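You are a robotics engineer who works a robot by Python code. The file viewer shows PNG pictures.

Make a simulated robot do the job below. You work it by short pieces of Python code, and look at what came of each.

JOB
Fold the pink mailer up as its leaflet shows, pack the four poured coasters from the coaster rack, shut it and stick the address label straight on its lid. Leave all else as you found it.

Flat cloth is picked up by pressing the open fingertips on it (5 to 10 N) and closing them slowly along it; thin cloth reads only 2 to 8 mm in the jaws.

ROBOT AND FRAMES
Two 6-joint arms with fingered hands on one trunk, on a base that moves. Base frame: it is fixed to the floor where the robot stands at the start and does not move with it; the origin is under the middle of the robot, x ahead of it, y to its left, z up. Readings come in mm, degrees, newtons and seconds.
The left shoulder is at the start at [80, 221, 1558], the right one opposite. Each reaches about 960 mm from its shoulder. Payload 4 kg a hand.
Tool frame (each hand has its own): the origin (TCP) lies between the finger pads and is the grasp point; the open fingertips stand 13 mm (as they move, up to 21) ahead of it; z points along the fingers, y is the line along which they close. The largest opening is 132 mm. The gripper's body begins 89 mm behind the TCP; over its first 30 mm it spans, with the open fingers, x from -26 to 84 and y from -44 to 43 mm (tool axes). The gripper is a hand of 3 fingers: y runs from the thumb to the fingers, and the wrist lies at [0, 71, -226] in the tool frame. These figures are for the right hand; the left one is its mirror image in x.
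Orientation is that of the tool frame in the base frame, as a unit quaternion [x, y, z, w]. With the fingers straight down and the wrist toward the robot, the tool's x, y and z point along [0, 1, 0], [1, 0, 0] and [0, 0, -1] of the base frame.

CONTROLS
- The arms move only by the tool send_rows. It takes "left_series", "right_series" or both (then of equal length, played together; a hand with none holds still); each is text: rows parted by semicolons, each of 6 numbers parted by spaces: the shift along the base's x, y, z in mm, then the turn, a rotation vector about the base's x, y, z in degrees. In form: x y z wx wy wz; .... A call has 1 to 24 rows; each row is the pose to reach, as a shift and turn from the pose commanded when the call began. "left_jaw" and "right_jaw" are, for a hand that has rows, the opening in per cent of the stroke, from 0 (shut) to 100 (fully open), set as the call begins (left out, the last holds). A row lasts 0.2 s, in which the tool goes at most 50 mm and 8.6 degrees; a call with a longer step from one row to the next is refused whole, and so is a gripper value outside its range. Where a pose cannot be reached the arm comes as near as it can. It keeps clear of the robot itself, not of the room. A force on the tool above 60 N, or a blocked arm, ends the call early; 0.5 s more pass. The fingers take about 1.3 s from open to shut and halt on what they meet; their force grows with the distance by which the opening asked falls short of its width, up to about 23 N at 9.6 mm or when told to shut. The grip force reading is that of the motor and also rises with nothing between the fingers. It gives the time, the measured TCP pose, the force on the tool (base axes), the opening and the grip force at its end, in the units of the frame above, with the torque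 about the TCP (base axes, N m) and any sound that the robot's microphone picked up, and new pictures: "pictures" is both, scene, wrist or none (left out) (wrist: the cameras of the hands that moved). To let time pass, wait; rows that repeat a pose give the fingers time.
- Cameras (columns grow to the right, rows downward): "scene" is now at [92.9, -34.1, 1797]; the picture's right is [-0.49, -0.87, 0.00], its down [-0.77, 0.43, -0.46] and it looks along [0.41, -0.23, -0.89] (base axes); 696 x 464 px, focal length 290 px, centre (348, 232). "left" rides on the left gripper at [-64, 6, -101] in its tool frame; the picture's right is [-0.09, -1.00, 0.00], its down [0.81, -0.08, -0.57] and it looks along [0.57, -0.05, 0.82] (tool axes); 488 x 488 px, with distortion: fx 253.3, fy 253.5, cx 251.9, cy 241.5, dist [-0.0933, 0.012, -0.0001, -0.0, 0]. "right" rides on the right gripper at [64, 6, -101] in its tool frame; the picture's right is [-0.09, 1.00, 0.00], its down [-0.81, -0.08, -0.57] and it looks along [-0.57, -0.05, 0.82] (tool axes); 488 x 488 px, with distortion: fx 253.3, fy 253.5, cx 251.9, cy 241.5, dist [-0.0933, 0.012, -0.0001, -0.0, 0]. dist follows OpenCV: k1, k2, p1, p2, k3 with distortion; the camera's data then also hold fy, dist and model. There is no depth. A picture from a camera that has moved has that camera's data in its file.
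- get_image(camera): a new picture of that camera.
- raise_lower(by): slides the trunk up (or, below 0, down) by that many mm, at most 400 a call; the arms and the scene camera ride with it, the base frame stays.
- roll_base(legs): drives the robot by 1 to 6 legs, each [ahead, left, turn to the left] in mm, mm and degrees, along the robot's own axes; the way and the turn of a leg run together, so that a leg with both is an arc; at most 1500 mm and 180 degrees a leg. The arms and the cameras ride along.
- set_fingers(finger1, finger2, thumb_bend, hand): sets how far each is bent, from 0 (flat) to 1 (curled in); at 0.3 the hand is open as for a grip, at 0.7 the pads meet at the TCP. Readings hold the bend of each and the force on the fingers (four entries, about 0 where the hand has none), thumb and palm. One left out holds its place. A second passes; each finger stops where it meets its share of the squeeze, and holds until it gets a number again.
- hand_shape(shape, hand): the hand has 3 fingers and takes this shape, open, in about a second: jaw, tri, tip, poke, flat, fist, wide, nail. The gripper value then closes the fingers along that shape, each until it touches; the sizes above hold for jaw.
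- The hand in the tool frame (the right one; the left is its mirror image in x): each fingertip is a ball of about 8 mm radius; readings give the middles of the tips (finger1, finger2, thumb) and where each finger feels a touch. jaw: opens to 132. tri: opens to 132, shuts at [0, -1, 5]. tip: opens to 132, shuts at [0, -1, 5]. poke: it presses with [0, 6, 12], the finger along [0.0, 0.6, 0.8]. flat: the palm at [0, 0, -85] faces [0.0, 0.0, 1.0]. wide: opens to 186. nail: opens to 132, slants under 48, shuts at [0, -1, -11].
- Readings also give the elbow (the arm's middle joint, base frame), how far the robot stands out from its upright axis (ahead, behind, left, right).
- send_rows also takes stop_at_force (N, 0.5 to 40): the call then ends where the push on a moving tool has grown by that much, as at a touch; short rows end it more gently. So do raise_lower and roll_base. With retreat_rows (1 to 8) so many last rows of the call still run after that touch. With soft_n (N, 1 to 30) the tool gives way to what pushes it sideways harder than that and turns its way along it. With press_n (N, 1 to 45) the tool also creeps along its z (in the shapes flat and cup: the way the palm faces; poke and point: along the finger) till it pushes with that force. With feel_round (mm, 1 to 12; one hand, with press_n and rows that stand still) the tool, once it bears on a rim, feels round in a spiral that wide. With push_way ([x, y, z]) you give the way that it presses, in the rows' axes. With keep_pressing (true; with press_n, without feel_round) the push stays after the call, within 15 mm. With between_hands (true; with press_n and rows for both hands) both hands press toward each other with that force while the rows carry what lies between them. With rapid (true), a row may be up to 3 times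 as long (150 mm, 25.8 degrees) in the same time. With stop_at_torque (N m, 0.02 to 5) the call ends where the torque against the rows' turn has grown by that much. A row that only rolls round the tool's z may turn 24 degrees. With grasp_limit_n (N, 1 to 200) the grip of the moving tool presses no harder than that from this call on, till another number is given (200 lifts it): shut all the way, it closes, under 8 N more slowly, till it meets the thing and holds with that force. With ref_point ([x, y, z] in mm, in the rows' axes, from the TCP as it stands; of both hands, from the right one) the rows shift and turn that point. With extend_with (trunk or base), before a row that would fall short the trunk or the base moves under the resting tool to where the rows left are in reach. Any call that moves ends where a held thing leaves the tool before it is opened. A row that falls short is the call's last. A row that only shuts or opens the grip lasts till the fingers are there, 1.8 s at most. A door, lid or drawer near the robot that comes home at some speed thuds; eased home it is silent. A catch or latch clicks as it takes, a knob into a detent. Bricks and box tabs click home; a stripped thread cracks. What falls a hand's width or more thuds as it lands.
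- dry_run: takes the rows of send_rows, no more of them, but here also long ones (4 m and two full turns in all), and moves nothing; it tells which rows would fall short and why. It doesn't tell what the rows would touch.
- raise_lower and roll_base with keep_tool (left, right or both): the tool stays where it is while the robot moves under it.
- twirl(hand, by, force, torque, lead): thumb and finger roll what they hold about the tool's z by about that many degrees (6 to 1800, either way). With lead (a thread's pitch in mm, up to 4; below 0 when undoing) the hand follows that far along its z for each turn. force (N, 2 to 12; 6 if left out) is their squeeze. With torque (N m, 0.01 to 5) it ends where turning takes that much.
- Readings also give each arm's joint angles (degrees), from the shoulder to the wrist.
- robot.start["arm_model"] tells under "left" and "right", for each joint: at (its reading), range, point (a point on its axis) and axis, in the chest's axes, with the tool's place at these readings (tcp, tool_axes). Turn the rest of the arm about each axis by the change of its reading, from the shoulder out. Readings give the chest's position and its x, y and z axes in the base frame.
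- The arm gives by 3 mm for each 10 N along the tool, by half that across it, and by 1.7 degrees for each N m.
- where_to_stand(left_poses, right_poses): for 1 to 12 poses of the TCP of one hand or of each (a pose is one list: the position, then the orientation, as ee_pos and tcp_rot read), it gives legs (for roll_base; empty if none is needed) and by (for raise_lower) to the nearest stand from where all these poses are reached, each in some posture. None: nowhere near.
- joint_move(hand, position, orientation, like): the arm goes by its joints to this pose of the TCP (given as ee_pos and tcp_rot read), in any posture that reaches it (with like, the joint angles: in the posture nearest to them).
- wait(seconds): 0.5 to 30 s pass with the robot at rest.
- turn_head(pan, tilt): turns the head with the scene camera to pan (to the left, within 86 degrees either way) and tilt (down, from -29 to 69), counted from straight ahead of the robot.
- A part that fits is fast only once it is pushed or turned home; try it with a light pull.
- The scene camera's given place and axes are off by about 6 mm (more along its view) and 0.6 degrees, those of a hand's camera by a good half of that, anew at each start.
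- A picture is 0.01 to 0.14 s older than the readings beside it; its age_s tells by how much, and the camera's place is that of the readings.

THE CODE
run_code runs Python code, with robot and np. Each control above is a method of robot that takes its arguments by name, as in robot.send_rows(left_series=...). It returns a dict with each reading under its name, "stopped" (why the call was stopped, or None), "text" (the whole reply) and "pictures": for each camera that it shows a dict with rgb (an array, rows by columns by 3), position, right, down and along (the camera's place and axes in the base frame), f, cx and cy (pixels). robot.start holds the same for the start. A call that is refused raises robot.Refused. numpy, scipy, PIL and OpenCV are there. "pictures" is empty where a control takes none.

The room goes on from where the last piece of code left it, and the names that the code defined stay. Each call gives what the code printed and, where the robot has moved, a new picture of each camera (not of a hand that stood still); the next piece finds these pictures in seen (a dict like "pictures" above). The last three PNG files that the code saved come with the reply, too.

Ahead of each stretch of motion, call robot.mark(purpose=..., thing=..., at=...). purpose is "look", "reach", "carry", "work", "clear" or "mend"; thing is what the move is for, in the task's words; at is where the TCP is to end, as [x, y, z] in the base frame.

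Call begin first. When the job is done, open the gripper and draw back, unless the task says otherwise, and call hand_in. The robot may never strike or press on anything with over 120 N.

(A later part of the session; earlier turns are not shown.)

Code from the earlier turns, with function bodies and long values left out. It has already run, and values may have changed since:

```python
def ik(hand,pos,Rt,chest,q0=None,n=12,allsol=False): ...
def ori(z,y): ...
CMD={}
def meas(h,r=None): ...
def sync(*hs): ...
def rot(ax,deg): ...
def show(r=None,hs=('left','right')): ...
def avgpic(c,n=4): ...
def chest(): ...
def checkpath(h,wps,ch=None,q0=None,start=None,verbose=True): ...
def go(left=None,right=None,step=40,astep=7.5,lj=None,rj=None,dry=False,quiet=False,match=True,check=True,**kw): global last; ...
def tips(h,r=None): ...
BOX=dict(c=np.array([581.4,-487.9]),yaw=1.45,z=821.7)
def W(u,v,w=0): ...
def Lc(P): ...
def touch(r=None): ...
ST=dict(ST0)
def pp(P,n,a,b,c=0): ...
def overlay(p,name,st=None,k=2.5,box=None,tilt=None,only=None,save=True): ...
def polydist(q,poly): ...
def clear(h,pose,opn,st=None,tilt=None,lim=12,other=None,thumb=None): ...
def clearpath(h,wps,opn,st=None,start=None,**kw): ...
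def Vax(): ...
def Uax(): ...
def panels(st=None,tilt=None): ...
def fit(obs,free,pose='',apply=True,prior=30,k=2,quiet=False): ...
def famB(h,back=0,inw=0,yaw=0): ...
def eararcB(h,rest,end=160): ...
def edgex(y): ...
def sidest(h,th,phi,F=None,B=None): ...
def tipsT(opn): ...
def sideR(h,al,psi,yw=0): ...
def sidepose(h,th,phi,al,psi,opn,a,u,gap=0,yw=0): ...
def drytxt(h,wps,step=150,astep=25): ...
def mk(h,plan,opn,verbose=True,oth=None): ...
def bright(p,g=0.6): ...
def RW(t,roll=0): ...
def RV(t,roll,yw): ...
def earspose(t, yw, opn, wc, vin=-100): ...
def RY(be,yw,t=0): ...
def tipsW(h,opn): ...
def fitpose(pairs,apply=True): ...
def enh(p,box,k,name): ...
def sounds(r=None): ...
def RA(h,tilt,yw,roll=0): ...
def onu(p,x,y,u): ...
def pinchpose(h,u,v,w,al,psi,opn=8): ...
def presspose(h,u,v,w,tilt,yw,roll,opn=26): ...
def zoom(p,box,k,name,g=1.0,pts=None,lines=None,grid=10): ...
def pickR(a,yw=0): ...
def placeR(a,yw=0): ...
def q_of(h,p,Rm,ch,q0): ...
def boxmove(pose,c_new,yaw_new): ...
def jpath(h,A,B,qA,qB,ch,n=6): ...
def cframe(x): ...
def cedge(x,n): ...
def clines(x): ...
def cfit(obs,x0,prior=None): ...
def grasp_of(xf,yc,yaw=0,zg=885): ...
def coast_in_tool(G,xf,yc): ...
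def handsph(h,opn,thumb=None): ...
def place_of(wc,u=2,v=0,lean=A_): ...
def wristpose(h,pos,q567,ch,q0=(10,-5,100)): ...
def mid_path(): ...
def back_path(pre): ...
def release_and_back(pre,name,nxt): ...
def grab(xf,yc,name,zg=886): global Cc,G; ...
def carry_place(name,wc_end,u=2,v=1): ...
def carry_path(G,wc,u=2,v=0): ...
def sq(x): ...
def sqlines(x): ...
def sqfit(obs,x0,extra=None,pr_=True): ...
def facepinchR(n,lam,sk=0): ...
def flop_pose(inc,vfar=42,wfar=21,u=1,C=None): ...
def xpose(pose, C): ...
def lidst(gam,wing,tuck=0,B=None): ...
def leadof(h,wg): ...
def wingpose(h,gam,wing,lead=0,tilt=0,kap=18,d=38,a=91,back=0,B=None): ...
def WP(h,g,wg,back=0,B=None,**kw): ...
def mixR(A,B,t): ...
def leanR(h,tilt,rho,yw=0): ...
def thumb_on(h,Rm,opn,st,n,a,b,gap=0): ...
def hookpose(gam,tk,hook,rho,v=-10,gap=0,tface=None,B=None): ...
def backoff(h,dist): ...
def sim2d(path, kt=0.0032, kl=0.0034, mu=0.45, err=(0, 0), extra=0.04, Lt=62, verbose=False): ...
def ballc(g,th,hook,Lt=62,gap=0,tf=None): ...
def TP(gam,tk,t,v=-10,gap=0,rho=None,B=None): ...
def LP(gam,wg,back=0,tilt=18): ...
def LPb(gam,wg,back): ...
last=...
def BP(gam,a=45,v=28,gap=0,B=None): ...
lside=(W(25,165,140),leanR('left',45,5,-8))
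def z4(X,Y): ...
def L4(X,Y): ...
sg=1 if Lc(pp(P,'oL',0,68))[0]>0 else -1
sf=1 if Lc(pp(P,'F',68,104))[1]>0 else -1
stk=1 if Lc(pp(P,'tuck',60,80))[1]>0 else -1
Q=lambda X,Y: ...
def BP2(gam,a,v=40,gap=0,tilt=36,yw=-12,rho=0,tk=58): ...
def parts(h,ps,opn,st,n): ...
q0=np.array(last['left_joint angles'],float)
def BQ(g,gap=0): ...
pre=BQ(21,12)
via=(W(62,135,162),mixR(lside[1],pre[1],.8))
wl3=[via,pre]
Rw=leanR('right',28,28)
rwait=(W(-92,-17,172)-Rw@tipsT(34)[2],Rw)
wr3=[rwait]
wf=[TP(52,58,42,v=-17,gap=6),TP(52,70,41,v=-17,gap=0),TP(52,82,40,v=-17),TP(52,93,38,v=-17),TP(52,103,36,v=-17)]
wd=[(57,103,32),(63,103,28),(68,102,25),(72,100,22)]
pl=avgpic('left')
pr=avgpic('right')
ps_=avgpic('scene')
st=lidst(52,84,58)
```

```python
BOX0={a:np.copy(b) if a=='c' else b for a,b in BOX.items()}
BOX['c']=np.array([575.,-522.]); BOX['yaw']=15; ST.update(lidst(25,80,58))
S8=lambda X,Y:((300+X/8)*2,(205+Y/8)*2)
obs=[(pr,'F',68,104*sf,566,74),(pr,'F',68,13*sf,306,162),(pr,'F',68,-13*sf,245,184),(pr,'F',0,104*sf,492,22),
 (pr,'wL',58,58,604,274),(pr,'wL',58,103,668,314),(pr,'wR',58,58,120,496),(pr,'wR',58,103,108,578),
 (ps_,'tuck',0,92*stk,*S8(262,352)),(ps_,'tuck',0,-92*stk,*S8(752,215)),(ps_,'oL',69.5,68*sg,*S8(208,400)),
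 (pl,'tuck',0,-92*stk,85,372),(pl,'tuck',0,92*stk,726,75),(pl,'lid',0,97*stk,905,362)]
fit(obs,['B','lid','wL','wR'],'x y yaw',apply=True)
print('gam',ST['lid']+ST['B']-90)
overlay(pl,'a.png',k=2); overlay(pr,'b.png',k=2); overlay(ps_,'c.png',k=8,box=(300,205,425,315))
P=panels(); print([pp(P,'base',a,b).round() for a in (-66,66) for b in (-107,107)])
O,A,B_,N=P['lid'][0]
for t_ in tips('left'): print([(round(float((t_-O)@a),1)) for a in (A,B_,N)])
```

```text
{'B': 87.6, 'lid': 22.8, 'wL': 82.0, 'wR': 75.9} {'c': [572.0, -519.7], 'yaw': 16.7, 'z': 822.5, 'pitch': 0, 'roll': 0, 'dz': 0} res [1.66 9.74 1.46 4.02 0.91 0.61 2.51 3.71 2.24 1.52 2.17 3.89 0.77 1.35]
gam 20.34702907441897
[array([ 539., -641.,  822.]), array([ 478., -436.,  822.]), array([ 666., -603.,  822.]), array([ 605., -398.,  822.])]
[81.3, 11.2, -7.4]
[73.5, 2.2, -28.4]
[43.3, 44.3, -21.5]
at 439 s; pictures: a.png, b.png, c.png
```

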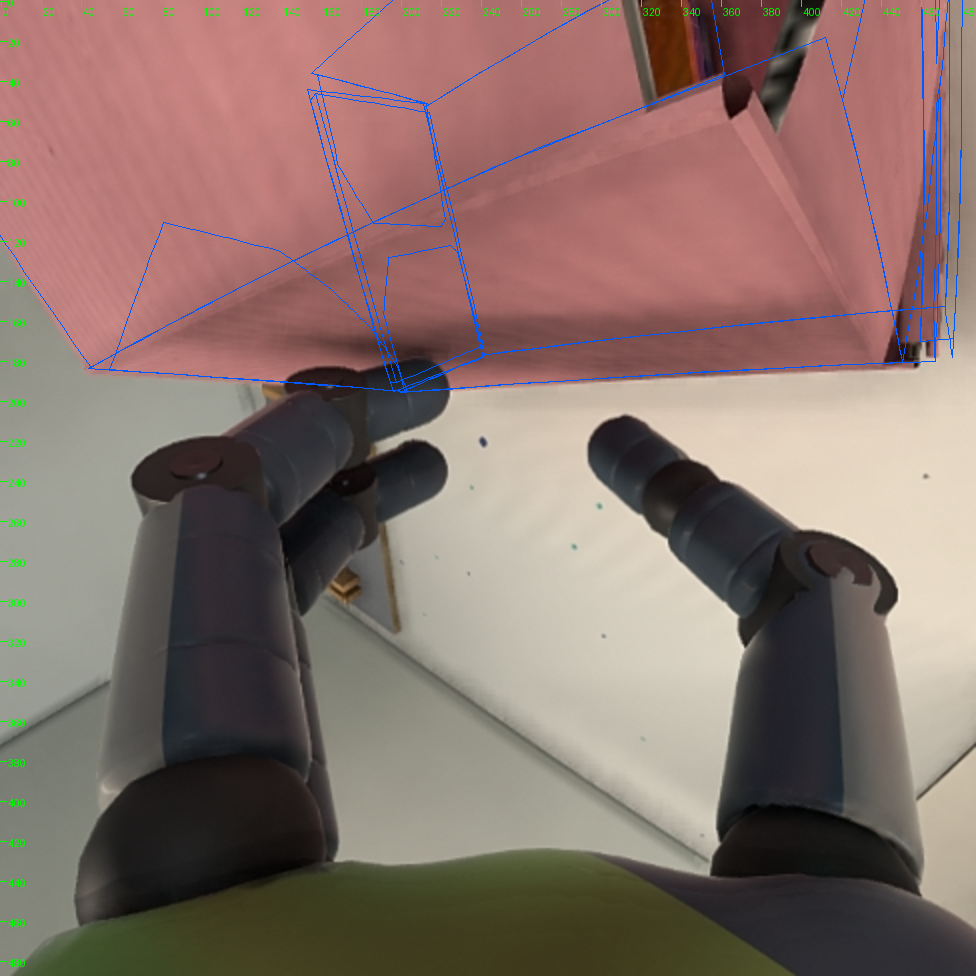

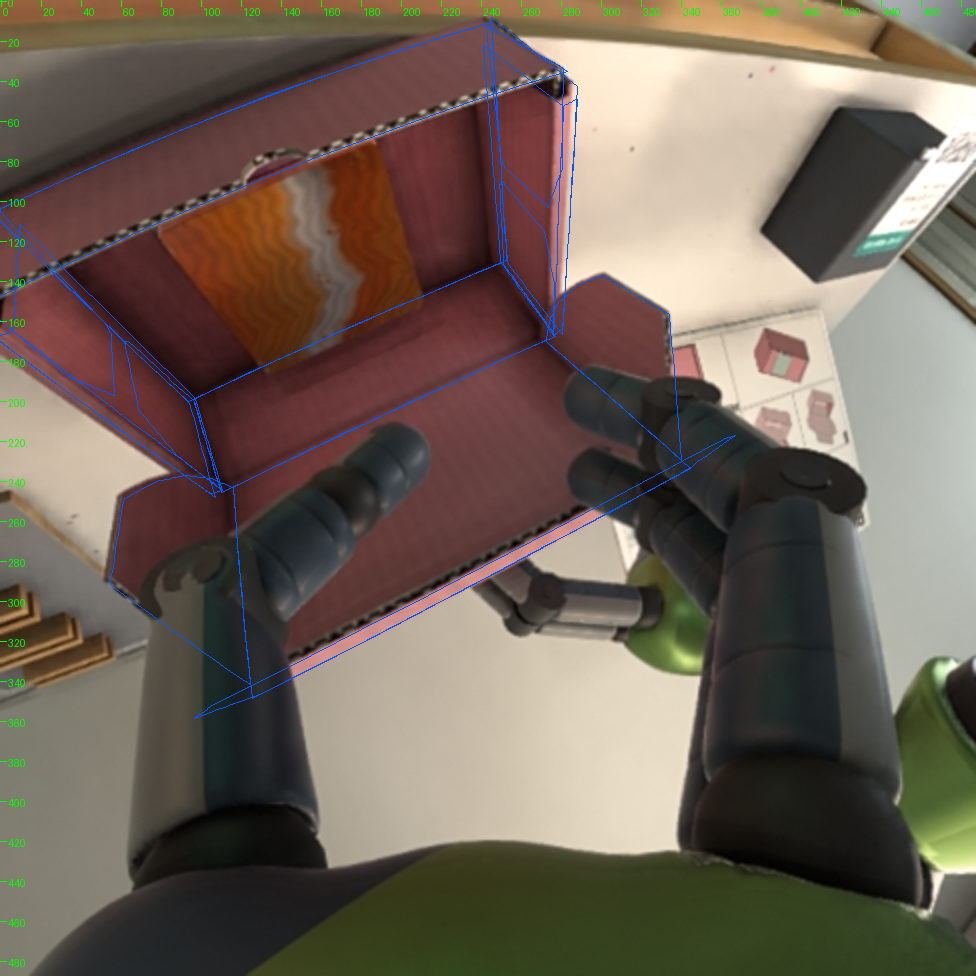

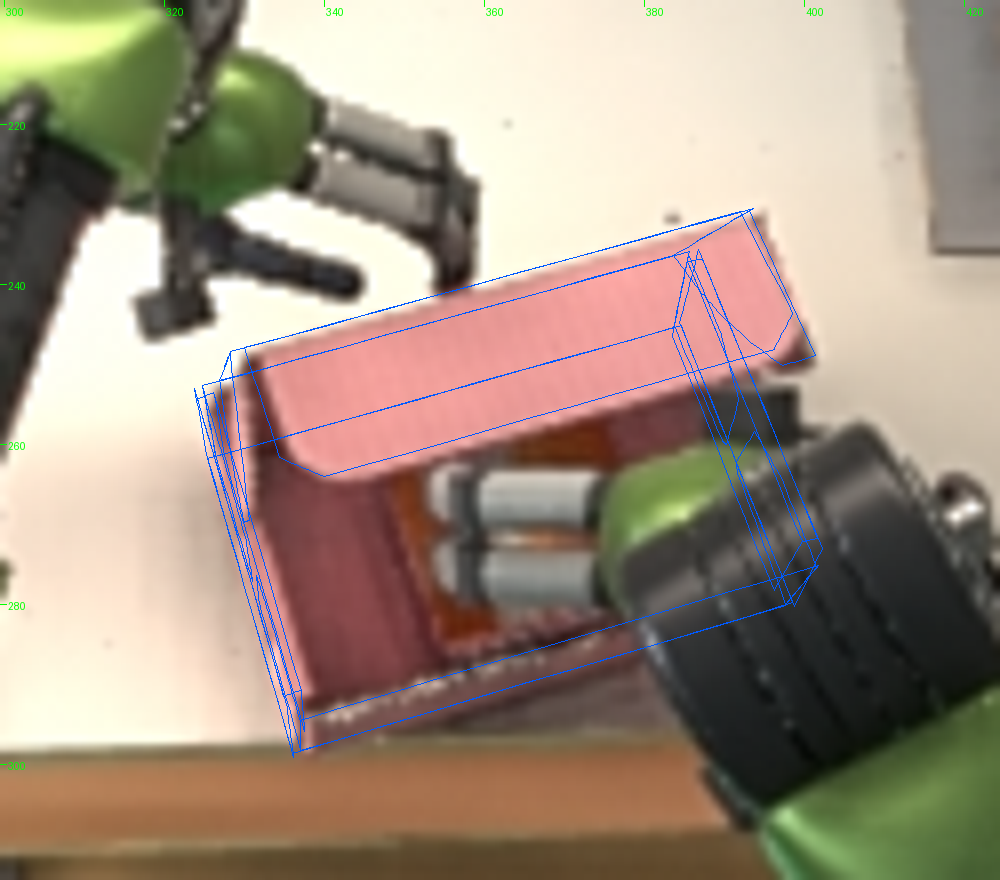

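```python
BOX1={a:np.copy(b) if a=='c' else b for a,b in BOX.items()}
ST.update(lidst(21,80,58))
def setbox(s):
    BOX['c']=BOX1['c']*(1-s)+BOX0['c']*s; BOX['yaw']=BOX1['yaw']*(1-s)+BOX0['yaw']*s
def FP(phi,sig,opn,v=-30,w=42,gap=0):
    R0=ori(np.array([0,0,-1.]),Vax())
    Rm=rot(Uax(),sig)@rot(Vax(),-phi)@R0
    P=panels(); O,A,B_,N=P['F'][0]; T=tipsT(opn)
    for it in range(3):
        d=(Rm@(T[1]-T[2]))@N
        Rm=rot(A*np.sign(A[2]),np.degrees(d/(opn+16)))@Rm
    return (pp(P,'F',w,v*sf)-N*(11+gap)-Rm@T[2],Rm)
q0=np.array(last['right_joint angles'],float)
for phi in (20,30,40,50):
  for sig in (0,8,15,22):
    out=[]
    for s,gap,g in ((0,10,21),(1,0,52)):
        setbox(s); ps=FP(phi,sig,70,w=36,gap=gap)
        e,q=ik('right',ps[0],ps[1],chest(),q0=q0)
        wrist=ps[0]+ps[1]@[0,71,-226]
        out.append((round(e,1),q.round().tolist(),wrist.round().tolist(),Lc(ps[0]+ps[1]@tipsT(70)[1]).round().tolist(),clear('right',ps,70,lidst(g,82,58),other=(CMD['left'],34))))
    print(phi,sig,*out,sep='\n   ')
setbox(0)
```

```text
20
   0
   (np.float64(0.0), [-49.0, -19.0, 0.0, 104.0, -44.0, -89.0, -55.0], [374.0, -500.0, 1071.0], [-91.0, 57.0, 36.0], {'F': (10, 'thT')})
   (np.float64(0.0), [-47.0, -8.0, 0.0, 95.0, -43.0, -97.0, -49.0], [431.0, -454.0, 1072.0], [-81.0, 57.0, 37.0], {'F': (0, 'thT'), 'tuck': (7, 'f20')})
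20
   8
   (np.float64(0.0), [-43.0, -21.0, 0.0, 108.0, -37.0, -83.0, -61.0], [385.0, -529.0, 1085.0], [-92.0, 56.0, 48.0], {'F': (10, 'thT')})
   (np.float64(0.0), [-42.0, -11.0, 0.0, 100.0, -37.0, -92.0, -52.0], [436.0, -486.0, 1086.0], [-83.0, 56.0, 49.0], {'F': (0, 'thT'), 'tuck': (4, 'f20')})
20
   15
   (np.float64(0.0), [-36.0, -22.0, 0.0, 110.0, -30.0, -78.0, -67.0], [397.0, -556.0, 1094.0], [-94.0, 54.0, 58.0], {'F': (10, 'thT')})
   (np.float64(0.0), [-37.0, -13.0, 0.0, 103.0, -31.0, -87.0, -56.0], [442.0, -515.0, 1095.0], [-84.0, 54.0, 59.0], {'F': (0, 'thT'), 'tuck': (2, 'f20')})
20
   22
   (np.float64(0.0), [-28.0, -23.0, 0.0, 112.0, -21.0, -74.0, -76.0], [410.0, -584.0, 1099.0], [-95.0, 50.0, 68.0], {'F': (10, 'thT')})
   (np.float64(0.0), [-32.0, -15.0, 0.0, 106.0, -24.0, -82.0, -61.0], [448.0, -545.0, 1100.0], [-85.0, 50.0, 69.0], {'F': (0, 'thT'), 'tuck': (-1, 'f20')})
30
   0
   (np.float64(0.0), [-53.0, -23.0, 0.0, 104.0, -49.0, -83.0, -43.0], [341.0, -514.0, 1054.0], [-91.0, 57.0, 38.0], {'F': (10, 'thT')})
   (np.float64(0.0), [-51.0, -12.0, 0.0, 95.0, -48.0, -93.0, -38.0], [396.0, -461.0, 1055.0], [-81.0, 57.0, 39.0], {'F': (0, 'thT')})
30
   8
   (np.float64(0.0), [-46.0, -25.0, 0.0, 108.0, -43.0, -76.0, -47.0], [352.0, -542.0, 1068.0], [-93.0, 56.0, 50.0], {'F': (10, 'thT')})
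   (np.float64(0.0), [-46.0, -15.0, 0.0, 101.0, -42.0, -86.0, -40.0], [400.0, -491.0, 1069.0], [-83.0, 56.0, 51.0], {'F': (0, 'thT')})
30
   15
   (np.float64(0.0), [-39.0, -27.0, 0.0, 110.0, -35.0, -69.0, -54.0], [363.0, -568.0, 1077.0], [-94.0, 53.0, 60.0], {'F': (10, 'thT')})
   (np.float64(0.0), [-41.0, -18.0, 0.0, 104.0, -36.0, -80.0, -43.0], [405.0, -519.0, 1079.0], [-84.0, 53.0, 61.0], {'F': (0, 'thT')})
30
   22
   (np.float64(0.0), [-30.0, -28.0, 0.0, 112.0, -25.0, -63.0, -64.0], [375.0, -595.0, 1083.0], [-95.0, 50.0, 70.0], {'F': (10, 'thT')})
   (np.float64(0.0), [-35.0, -20.0, 0.0, 107.0, -30.0, -74.0, -48.0], [412.0, -547.0, 1084.0], [-85.0, 50.0, 71.0], {'F': (0, 'thT'), 'tuck': (9, 'f21')})
40
   0
   (np.float64(0.0), [-58.0, -25.0, 0.0, 101.0, -56.0, -80.0, -28.0], [312.0, -526.0, 1031.0], [-92.0, 57.0, 40.0], {'F': (10, 'thT')})
   (np.float64(0.0), [-55.0, -14.0, 0.0, 93.0, -54.0, -90.0, -25.0], [365.0, -466.0, 1032.0], [-82.0, 57.0, 41.0], {'F': (0, 'thT')})
40
   8
   (np.float64(0.0), [-51.0, -28.0, 0.0, 106.0, -50.0, -71.0, -31.0], [321.0, -552.0, 1046.0], [-93.0, 56.0, 52.0], {'F': (10, 'thT')})
   (np.float64(0.0), [-51.0, -18.0, 0.0, 99.0, -49.0, -83.0, -26.0], [368.0, -494.0, 1047.0], [-83.0, 56.0, 53.0], {'F': (0, 'thT')})
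40
   15
   (np.float64(0.0), [-43.0, -31.0, 0.0, 109.0, -43.0, -63.0, -37.0], [331.0, -576.0, 1055.0], [-94.0, 53.0, 62.0], {'F': (10, 'thT')})
   (np.float64(0.0), [-46.0, -20.0, 0.0, 103.0, -44.0, -76.0, -28.0], [373.0, -519.0, 1056.0], [-84.0, 53.0, 63.0], {'F': (0, 'thT')})
40
   22
   (np.float64(0.0), [-34.0, -32.0, 0.0, 110.0, -34.0, -55.0, -47.0], [342.0, -601.0, 1062.0], [-95.0, 49.0, 72.0], {'F': (10, 'thT')})
   (np.float64(0.0), [-41.0, -23.0, 0.0, 105.0, -38.0, -69.0, -32.0], [378.0, -546.0, 1063.0], [-85.0, 49.0, 73.0], {'F': (0, 'thT')})
50
   0
   (np.float64(0.0), [-64.0, -27.0, 0.0, 97.0, -62.0, -80.0, -12.0], [286.0, -534.0, 1003.0], [-92.0, 57.0, 42.0], {'F': (10, 'thT')})
   (np.float64(0.0), [-60.0, -15.0, 0.0, 89.0, -60.0, -89.0, -11.0], [338.0, -469.0, 1004.0], [-82.0, 57.0, 43.0], {'F': (0, 'thT')})
50
   8
   (np.float64(0.0), [-57.0, -30.0, 0.0, 101.0, -59.0, -70.0, -13.0], [294.0, -557.0, 1018.0], [-93.0, 55.0, 54.0], {'F': (10, 'thT')})
   (np.float64(0.0), [-56.0, -19.0, 0.0, 95.0, -56.0, -82.0, -11.0], [341.0, -493.0, 1019.0], [-83.0, 55.0, 55.0], {'F': (0, 'thT')})
50
   15
   (np.float64(0.0), [-50.0, -32.0, 0.0, 104.0, -54.0, -61.0, -17.0], [302.0, -579.0, 1028.0], [-94.0, 52.0, 64.0], {'F': (10, 'thT')})
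   (np.float64(0.0), [-52.0, -22.0, 0.0, 99.0, -52.0, -75.0, -11.0], [344.0, -516.0, 1029.0], [-84.0, 52.0, 65.0], {'F': (0, 'thT')})
50
   22
   (np.float64(0.0), [-41.0, -34.0, 0.0, 107.0, -47.0, -51.0, -24.0], [311.0, -602.0, 1036.0], [-95.0, 48.0, 73.0], {'F': (10, 'thT')})
   (np.float64(0.0), [-47.0, -24.0, 0.0, 102.0, -47.0, -67.0, -13.0], [348.0, -541.0, 1037.0], [-85.0, 48.0, 74.0], {'F': (0, 'thT')})
at 439 s; pictures: none, as the robot has not moved
```

```python
setbox(0)
preF=FP(35,8,70,w=36,gap=7)
viaF=(preF[0]+np.array([-14,0,60.]),mixR(CMD['right'][1],preF[1],.7))
clearpath('right',[viaF,preF],70); checkpath('right',[viaF,preF])
push=[]
for s in (0,.25,.5,.75,1):
    setbox(s); push.append(FP(35,8,70,w=36))
    # lid angle the static left hand would force
    for g in np.arange(18,60,.5):
        if min(parts('left',CMD['left'],34,lidst(g,82,58),'lid').values())>-1.1 and (panels(lidst(g,82,58))['lid'][0][3]@(tips('left')[0]-panels(lidst(g,82,58))['lid'][0][0]))<0: break
    print(s,g,parts('left',CMD['left'],34,lidst(g,82,58),'lid'),clear('right',push[-1],70,lidst(g,82,58)))
print(clear('right',push[-1],70,lidst(59,86,58),lim=25))
setbox(0)
robot.mark(purpose='mend',thing='mailer that slid toward the bench edge',at=push[-1][0].round().tolist())
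go(right=[viaF,preF],rj=38,step=30,quiet=True)
pr=avgpic('right'); overlay(pr,'b.png',k=2); show()
print((tips('right')-meas('right')[0])@meas('right')[1])
```

```text
right clear {'tuck': (8, 'f2T', 0), 'F': (7, 'thT', 16)} of 17
right worst 0.0 end q [-48. -27.   0. 107. -46. -73. -40.] min [-48. -30.   0. 107. -46. -84. -59.] max [-36. -26.   0. 128. -28. -73. -40.]
0 22.5 {'f1T': -1.0, 'f12': 1.7, 'thT': 11.5, 'f11': 11.8, 'th2': 14.6} {'F': (0, 'thT')}
0.25 29.0 {'f1T': -0.6, 'f12': 2.9, 'thT': 5.9, 'th2': 8.8, 'f11': 15.2} {'F': (0, 'thT')}
0.5 34.5 {'f1T': -1.0, 'thT': 0.2, 'th2': 2.9, 'f12': 3.1, 'th1': 13.2} {'F': (0, 'thT')}
0.75 43.5 {'thT': -1.0, 'th2': 1.4, 'f1T': 5.2, 'f12': 10.2, 'th1': 11.6} {'F': (0, 'thT')}
1 52.0 {'thT': -0.6, 'th2': 1.7, 'th1': 11.7, 'f1T': 12.3, 'f12': 18.0} {'F': (0, 'thT')}
{'F': (0, 'thT'), 'tuck': (8, 'f21')}
left pos [ 628.8 -473.9  957.6] z [-0.06, -0.62, -0.79] y [-0.08, -0.78, 0.62] F [1.0, 0.3, 0.8] open 33.4 grip 0.1 ff [1.0, 0.0, 0.1, 0.1, 0.0, 0.0] q [-18.0, 10.0, 0.0, 92.0, -2.0, -103.0, -78.0]
right pos [ 476.5 -537.1  864.7] z [0.47, 0.33, -0.82] y [-0.42, 0.9, 0.13] F [-0.8, 0.2, 0.6] open 70.3 grip 0.0 ff [0.0, 0.1, 0.0, 0.0, 0.0, 0.1] q [-48.0, -27.0, 0.0, 107.0, -46.0, -72.0, -41.0]
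t 440.6 stopped None ["right joints allow a turn about the tool's z of: [250.0, -80.0]", 'stops so far: 2, the hardest at 67 N']
[[ 12.1  42.6   6.4]
 [-11.9  42.9   4.9]
 [ -0.5 -44.2   4.3]]
at 441 s; pictures: scene, right, b.png
```

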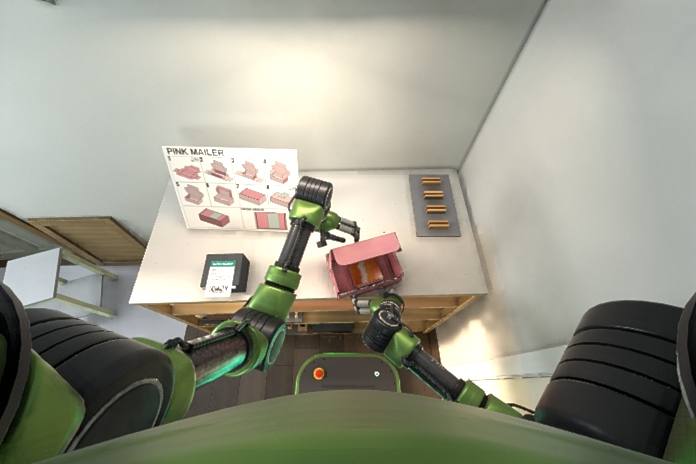

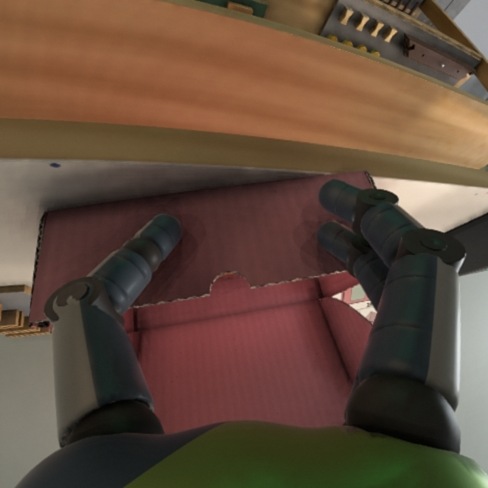

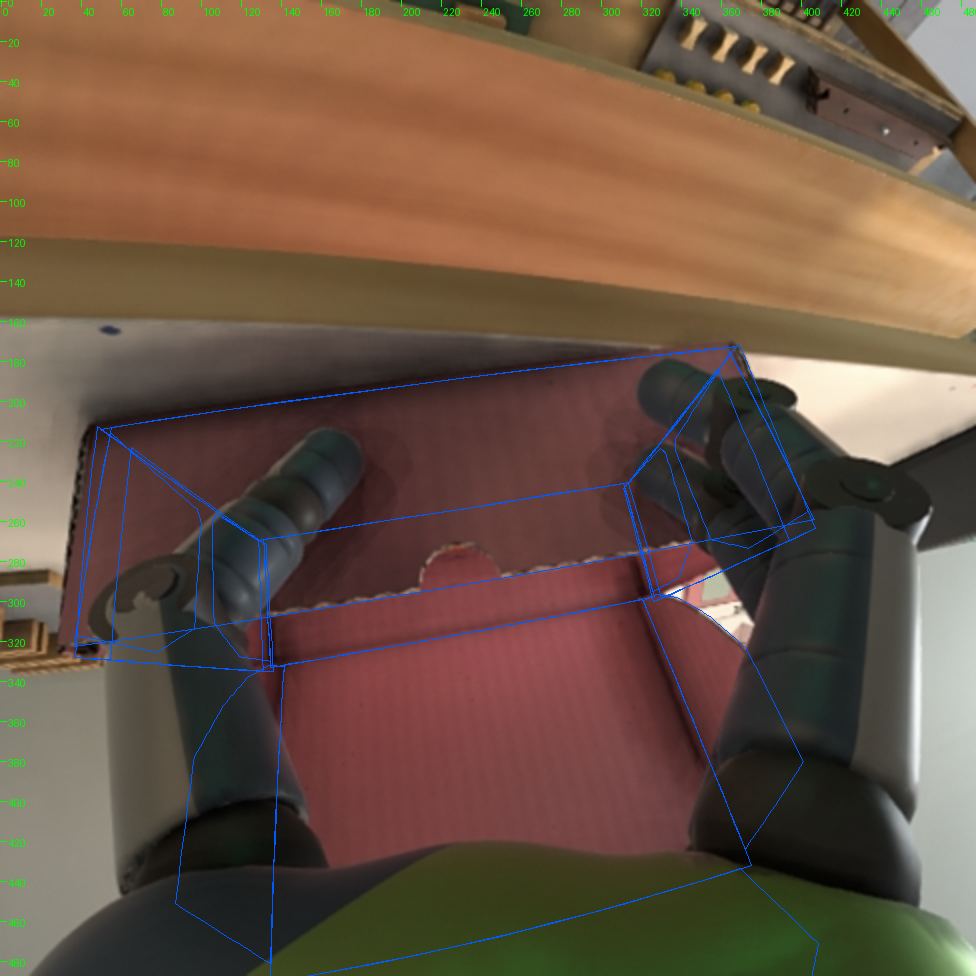

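```python
go(right=push,step=6,stop_at_force=10)
show(); touch(); print(sounds())
setbox(1)
pl=avgpic('left'); pr=avgpic('right'); ps_=avgpic('scene')
st=lidst(52,84,58)
overlay(pl,'a.png',st=st,k=2); overlay(pr,'b.png',st=st,k=2); overlay(ps_,'c.png',st=st,k=8,box=(300,205,425,315))
```

```text
right pos [ 497.1 -528.3  863.4] z [0.5, 0.29, -0.82] y [-0.33, 0.93, 0.13] F [0.1, 0.3, -0.1] open 71.7 grip 0.1 ff [0.1, 0.6, 0.0, 0.0, 0.1, 0.0] q [-48.0, -23.0, 0.0, 104.0, -46.0, -78.0, -38.0]
t 442.6 stopped stopped in row 8 (right hand): the force on the tool changed by as much as was asked; the commanded pose now lies on the row's line, as far along as the tool got ["right joints allow a turn about the tool's z of: [240.0, -90.0]", 'stops so far: 2, the hardest at 67 N', "stopped in row 8 (right hand): the force on the tool changed by as much as was asked; the commanded pose now lies on the row's line, as far along as the tool got"]
left pos [ 632.7 -476.1  960. ] z [-0.06, -0.62, -0.79] y [-0.08, -0.78, 0.62] F [2.5, -0.5, 1.1] open 32.8 grip 0.1 ff [1.6, 0.0, 0.0, 0.0, 0.1, 0.0] q [-18.0, 11.0, 0.0, 92.0, -2.0, -103.0, -78.0]
right pos [ 497.1 -528.3  863.4] z [0.5, 0.29, -0.82] y [-0.33, 0.93, 0.13] F [0.1, 0.3, -0.1] open 71.7 grip 0.1 ff [0.1, 0.6, 0.0, 0.0, 0.1, 0.0] q [-48.0, -23.0, 0.0, 104.0, -46.0, -78.0, -38.0]
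t 442.6 stopped stopped in row 8 (right hand): the force on the tool changed by as much as was asked; the commanded pose now lies on the row's line, as far along as the tool got ["right joints allow a turn about the tool's z of: [240.0, -90.0]", 'stops so far: 2, the hardest at 67 N', "stopped in row 8 (right hand): the force on the tool changed by as much as was asked; the commanded pose now lies on the row's line, as far along as the tool got"]
['left_touch: [[-16.0, 22.2, 13.5], -, -]', 'right_touch: [-, [-16.5, 44.7, 13.6], -]']
[]
at 443 s; pictures: scene, right, left, a.png, b.png, c.png
```

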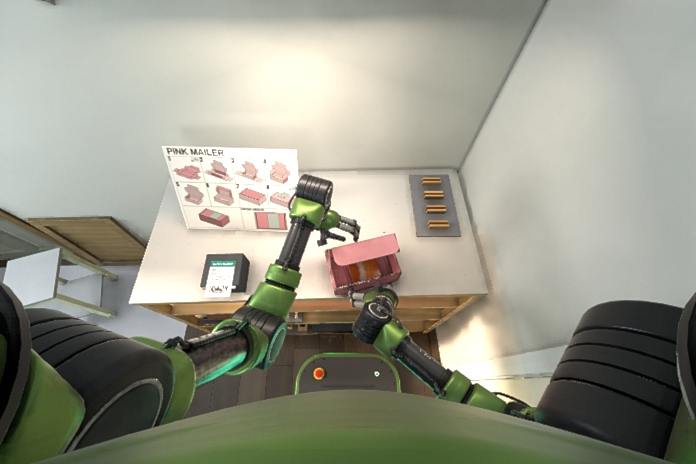

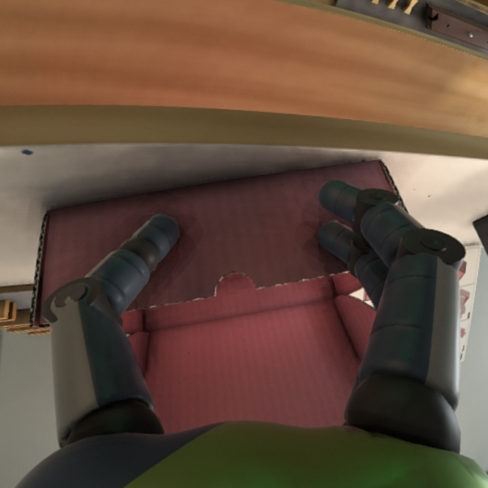

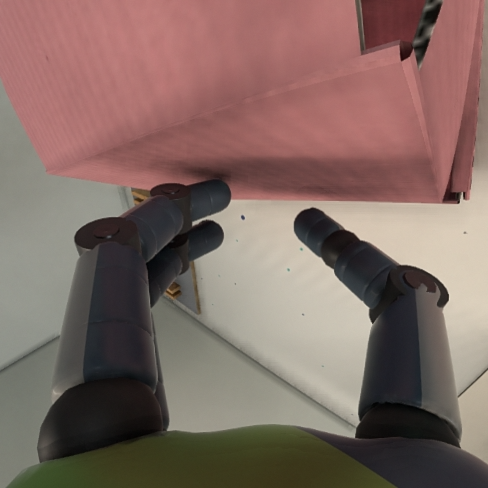

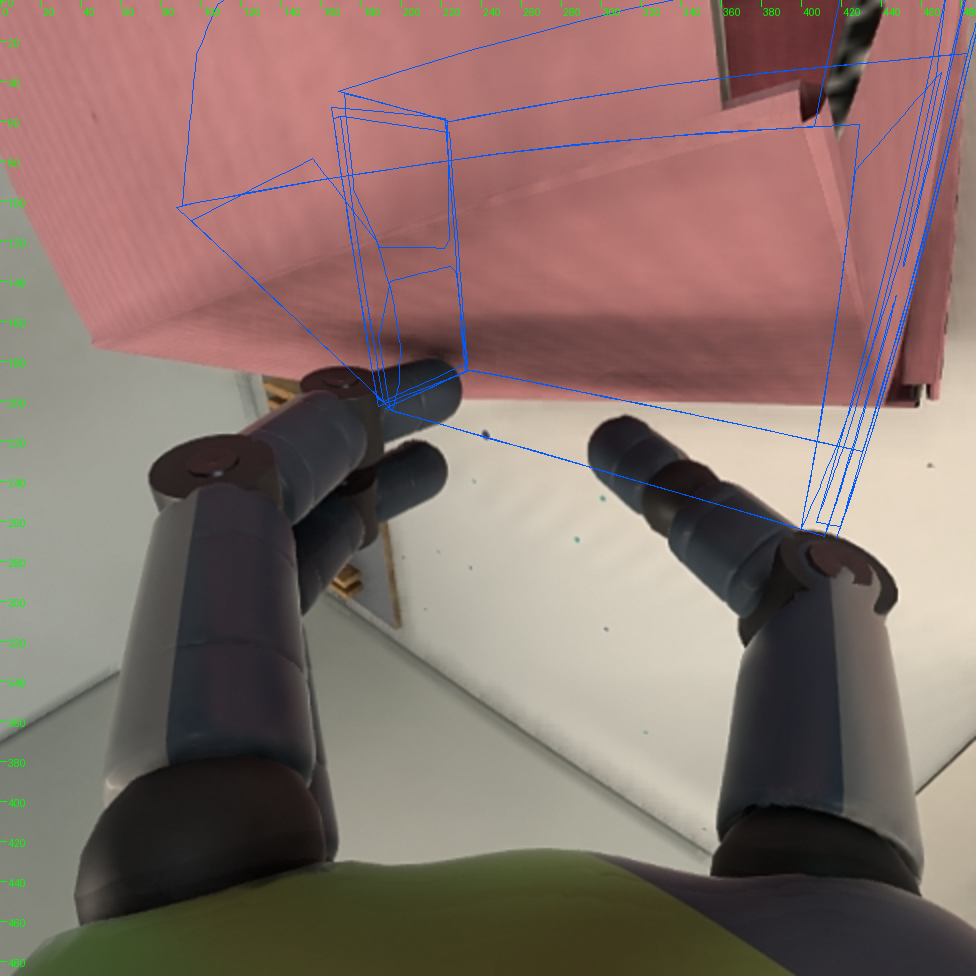

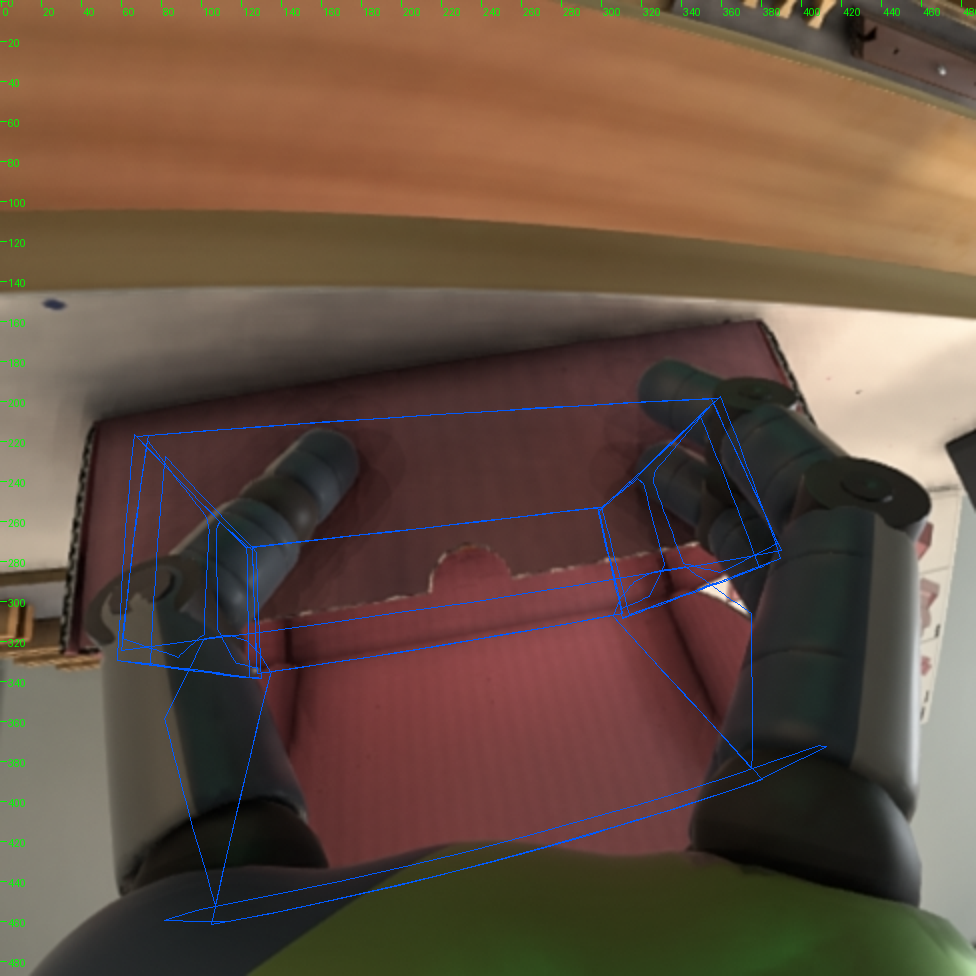

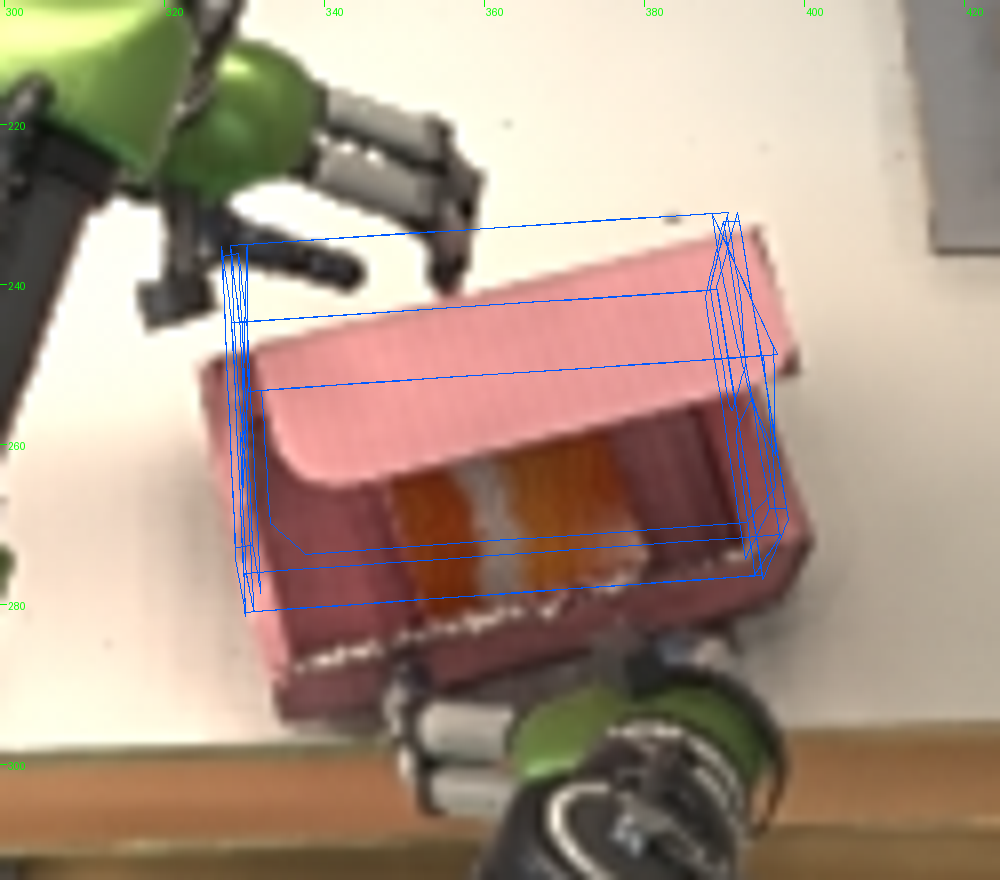

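```python
setbox(.35); ST.update(lidst(28,86,58))
obs=[(pr,'F',0,104*sf,758,324),(pr,'F',0,-104*sf,98,424),(pr,'F',68,-104*sf,76,652),(pr,'F',68,13*sf,512,576),(pr,'F',68,-13*sf,432,592),
 (ps_,'tuck',0,92*stk,*S8(255,350)),(ps_,'tuck',0,-92*stk,*S8(752,228)),(ps_,'oL',69.5,68*sg,*S8(203,368)),
 (pl,'tuck',0,-92*stk,93,343),(pl,'tuck',0,92*stk,800,88),(pl,'lid',0,97*stk,905,400),(pr,'lid',0,97*stk,668,628),(pr,'lid',0,-97*stk,295,662)]
fit(obs,['B','lid','F'],'x y yaw',apply=True)
print('gam',ST['lid']+ST['B']-90)
overlay(pl,'a.png',k=5,box=(320,0,488,220)); zoom(pl,(380,0,488,220),5,'b.png',g=.7,grid=20); zoom(pr,(100,260,400,430),4,'c.png',g=.6,grid=20)
```

```text
{'B': 85.5, 'lid': 29.7, 'F': 86.0} {'c': [580.1, -516.8], 'yaw': 14.8, 'z': 822.5, 'pitch': 0, 'roll': 0, 'dz': 0} res [ 2.7   6.6   0.19 11.52  1.34  1.8   1.57  1.67  7.54  1.48  1.54 15.59  4.86]
gam 25.197745160442068
at 443 s; pictures: a.png, b.png, c.png
```

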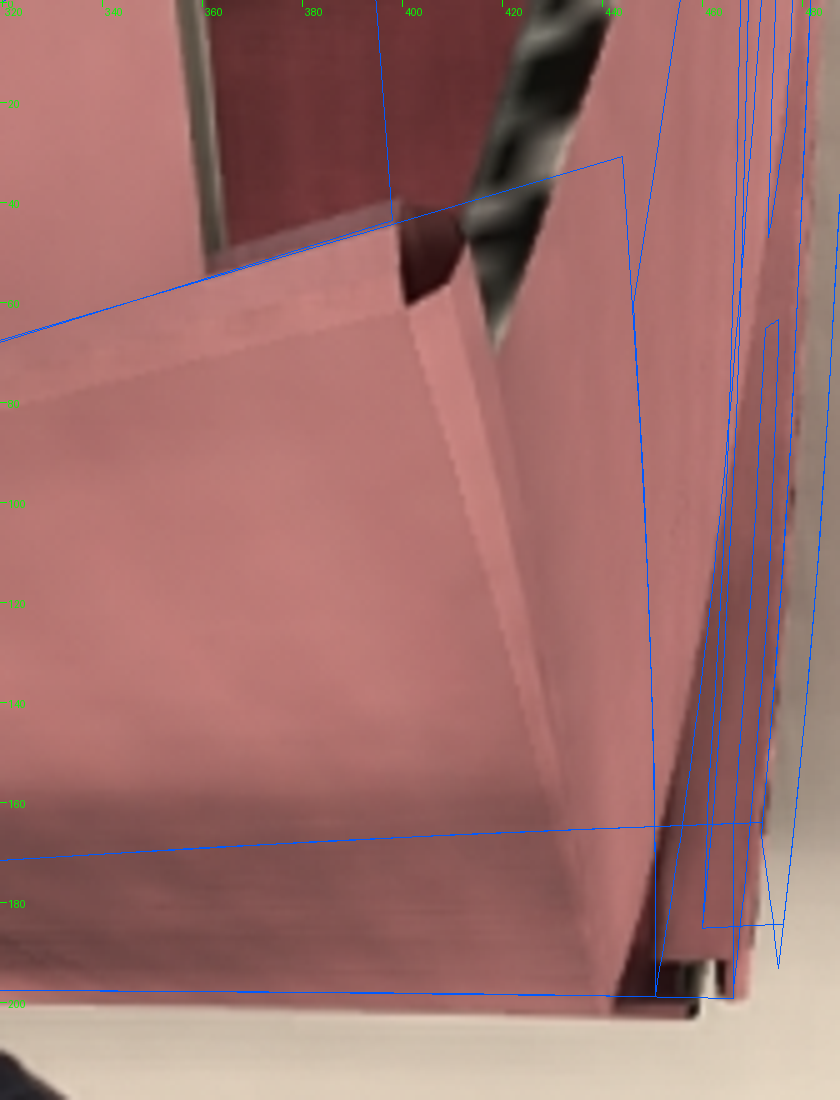

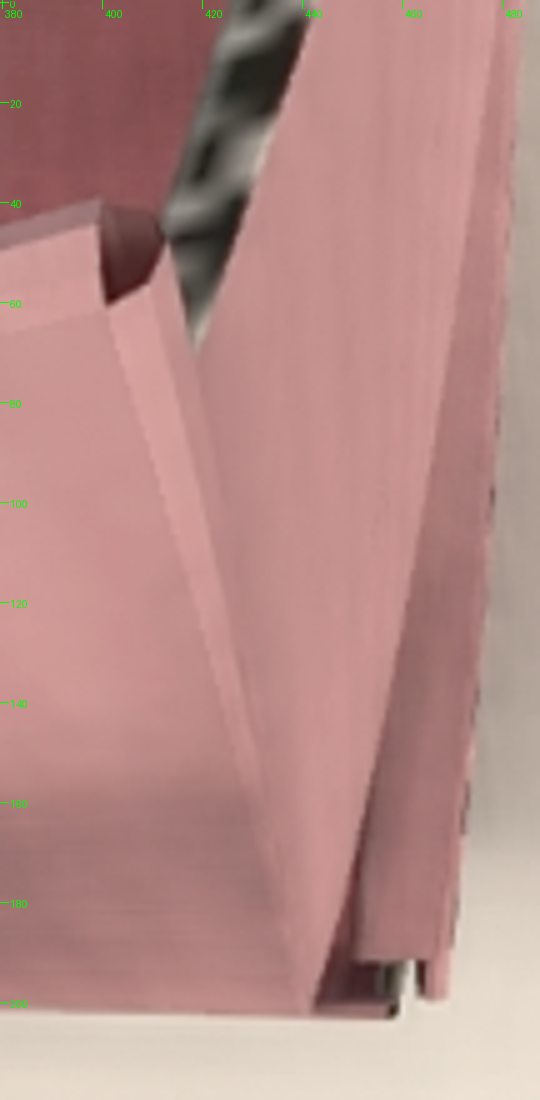

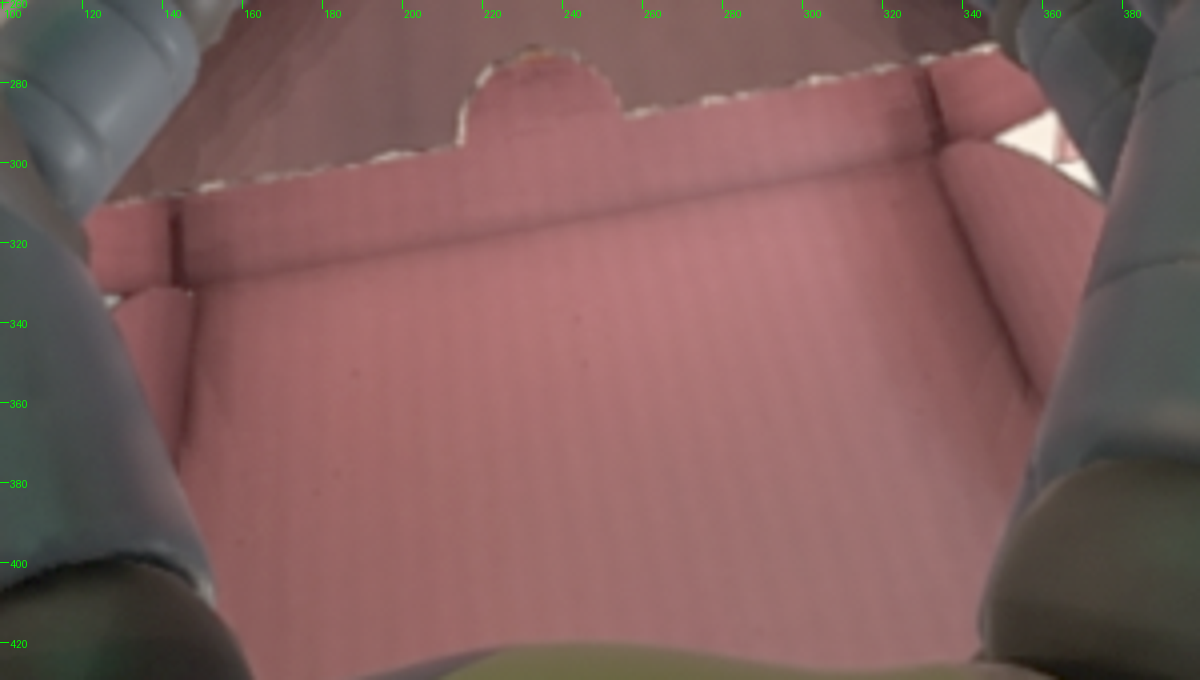

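```python
sync('left')
def arcL(dg,da=0):
    P=panels(); O,A,B_,N=P['lid'][0]; p,Rm=CMD['left']; t_=p+Rm@tipsT(34)[1]
    t_=p+Rm@((tips('left')[0]-meas('left')[0])@meas('left')[1])
    t2=O+rot(Vax(),-dg)@(t_-O+A*da)
    return (p+t2-t_,Rm)
P=panels(); O,A,B_,N=P['lid'][0]
for t_ in tips('left'): print([(round(float((t_-O)@a),1)) for a in (A,B_,N)])
print(arcL(5)[0]-CMD['left'][0], A, N)
robot.mark(purpose='work',thing='mailer lid',at=arcL(12)[0].round().tolist())
for i in range(2):
    go(left=[arcL(4),(None,None)],step=3,stop_at_force=9,quiet=True,check=False)
    print(i,last['stopped'],'L',last['left_ee_pos'],last['left_force'],last['left_finger forces'],'R',last['right_ee_pos'],last['right_force'],last['right_finger forces'],sounds())
    if last['stopped'] or np.linalg.norm(last['left_force'])>9: break
pl=avgpic('left'); pr=avgpic('right'); ps_=avgpic('scene')
overlay(pl,'a.png',k=2); overlay(pr,'b.png',k=2); overlay(ps_,'c.png',k=8,box=(300,205,425,315))
```

```text
[85.0, 9.7, -7.8]
[76.5, 0.3, -28.3]
[47.6, 42.5, -17.5]
[-6.66 -1.75 -2.85] [-0.41 -0.11  0.9 ] [-0.87 -0.23 -0.43]
0 None L [629.2, -476.6, 961.9] [5.2, 3.2, 4.6] [7.4, 0.1, 0.1, 0.0, 0.1, 0.0] R [493.8, -529.1, 863.4] [-4.1, -0.4, -0.4] [0.1, 2.8, 0.0, 0.0, 1.4, 0.0] []
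1 None L [625.4, -473.8, 960.4] [8.1, 4.8, 8.7] [12.8, 0.0, 0.0, 0.0, 0.0, 0.0] R [492.6, -530.0, 863.9] [-6.5, -2.1, 0.2] [0.0, 3.8, 0.1, 0.0, 3.1, 0.1] []
at 446 s; pictures: scene, left, a.png, b.png, c.png
```

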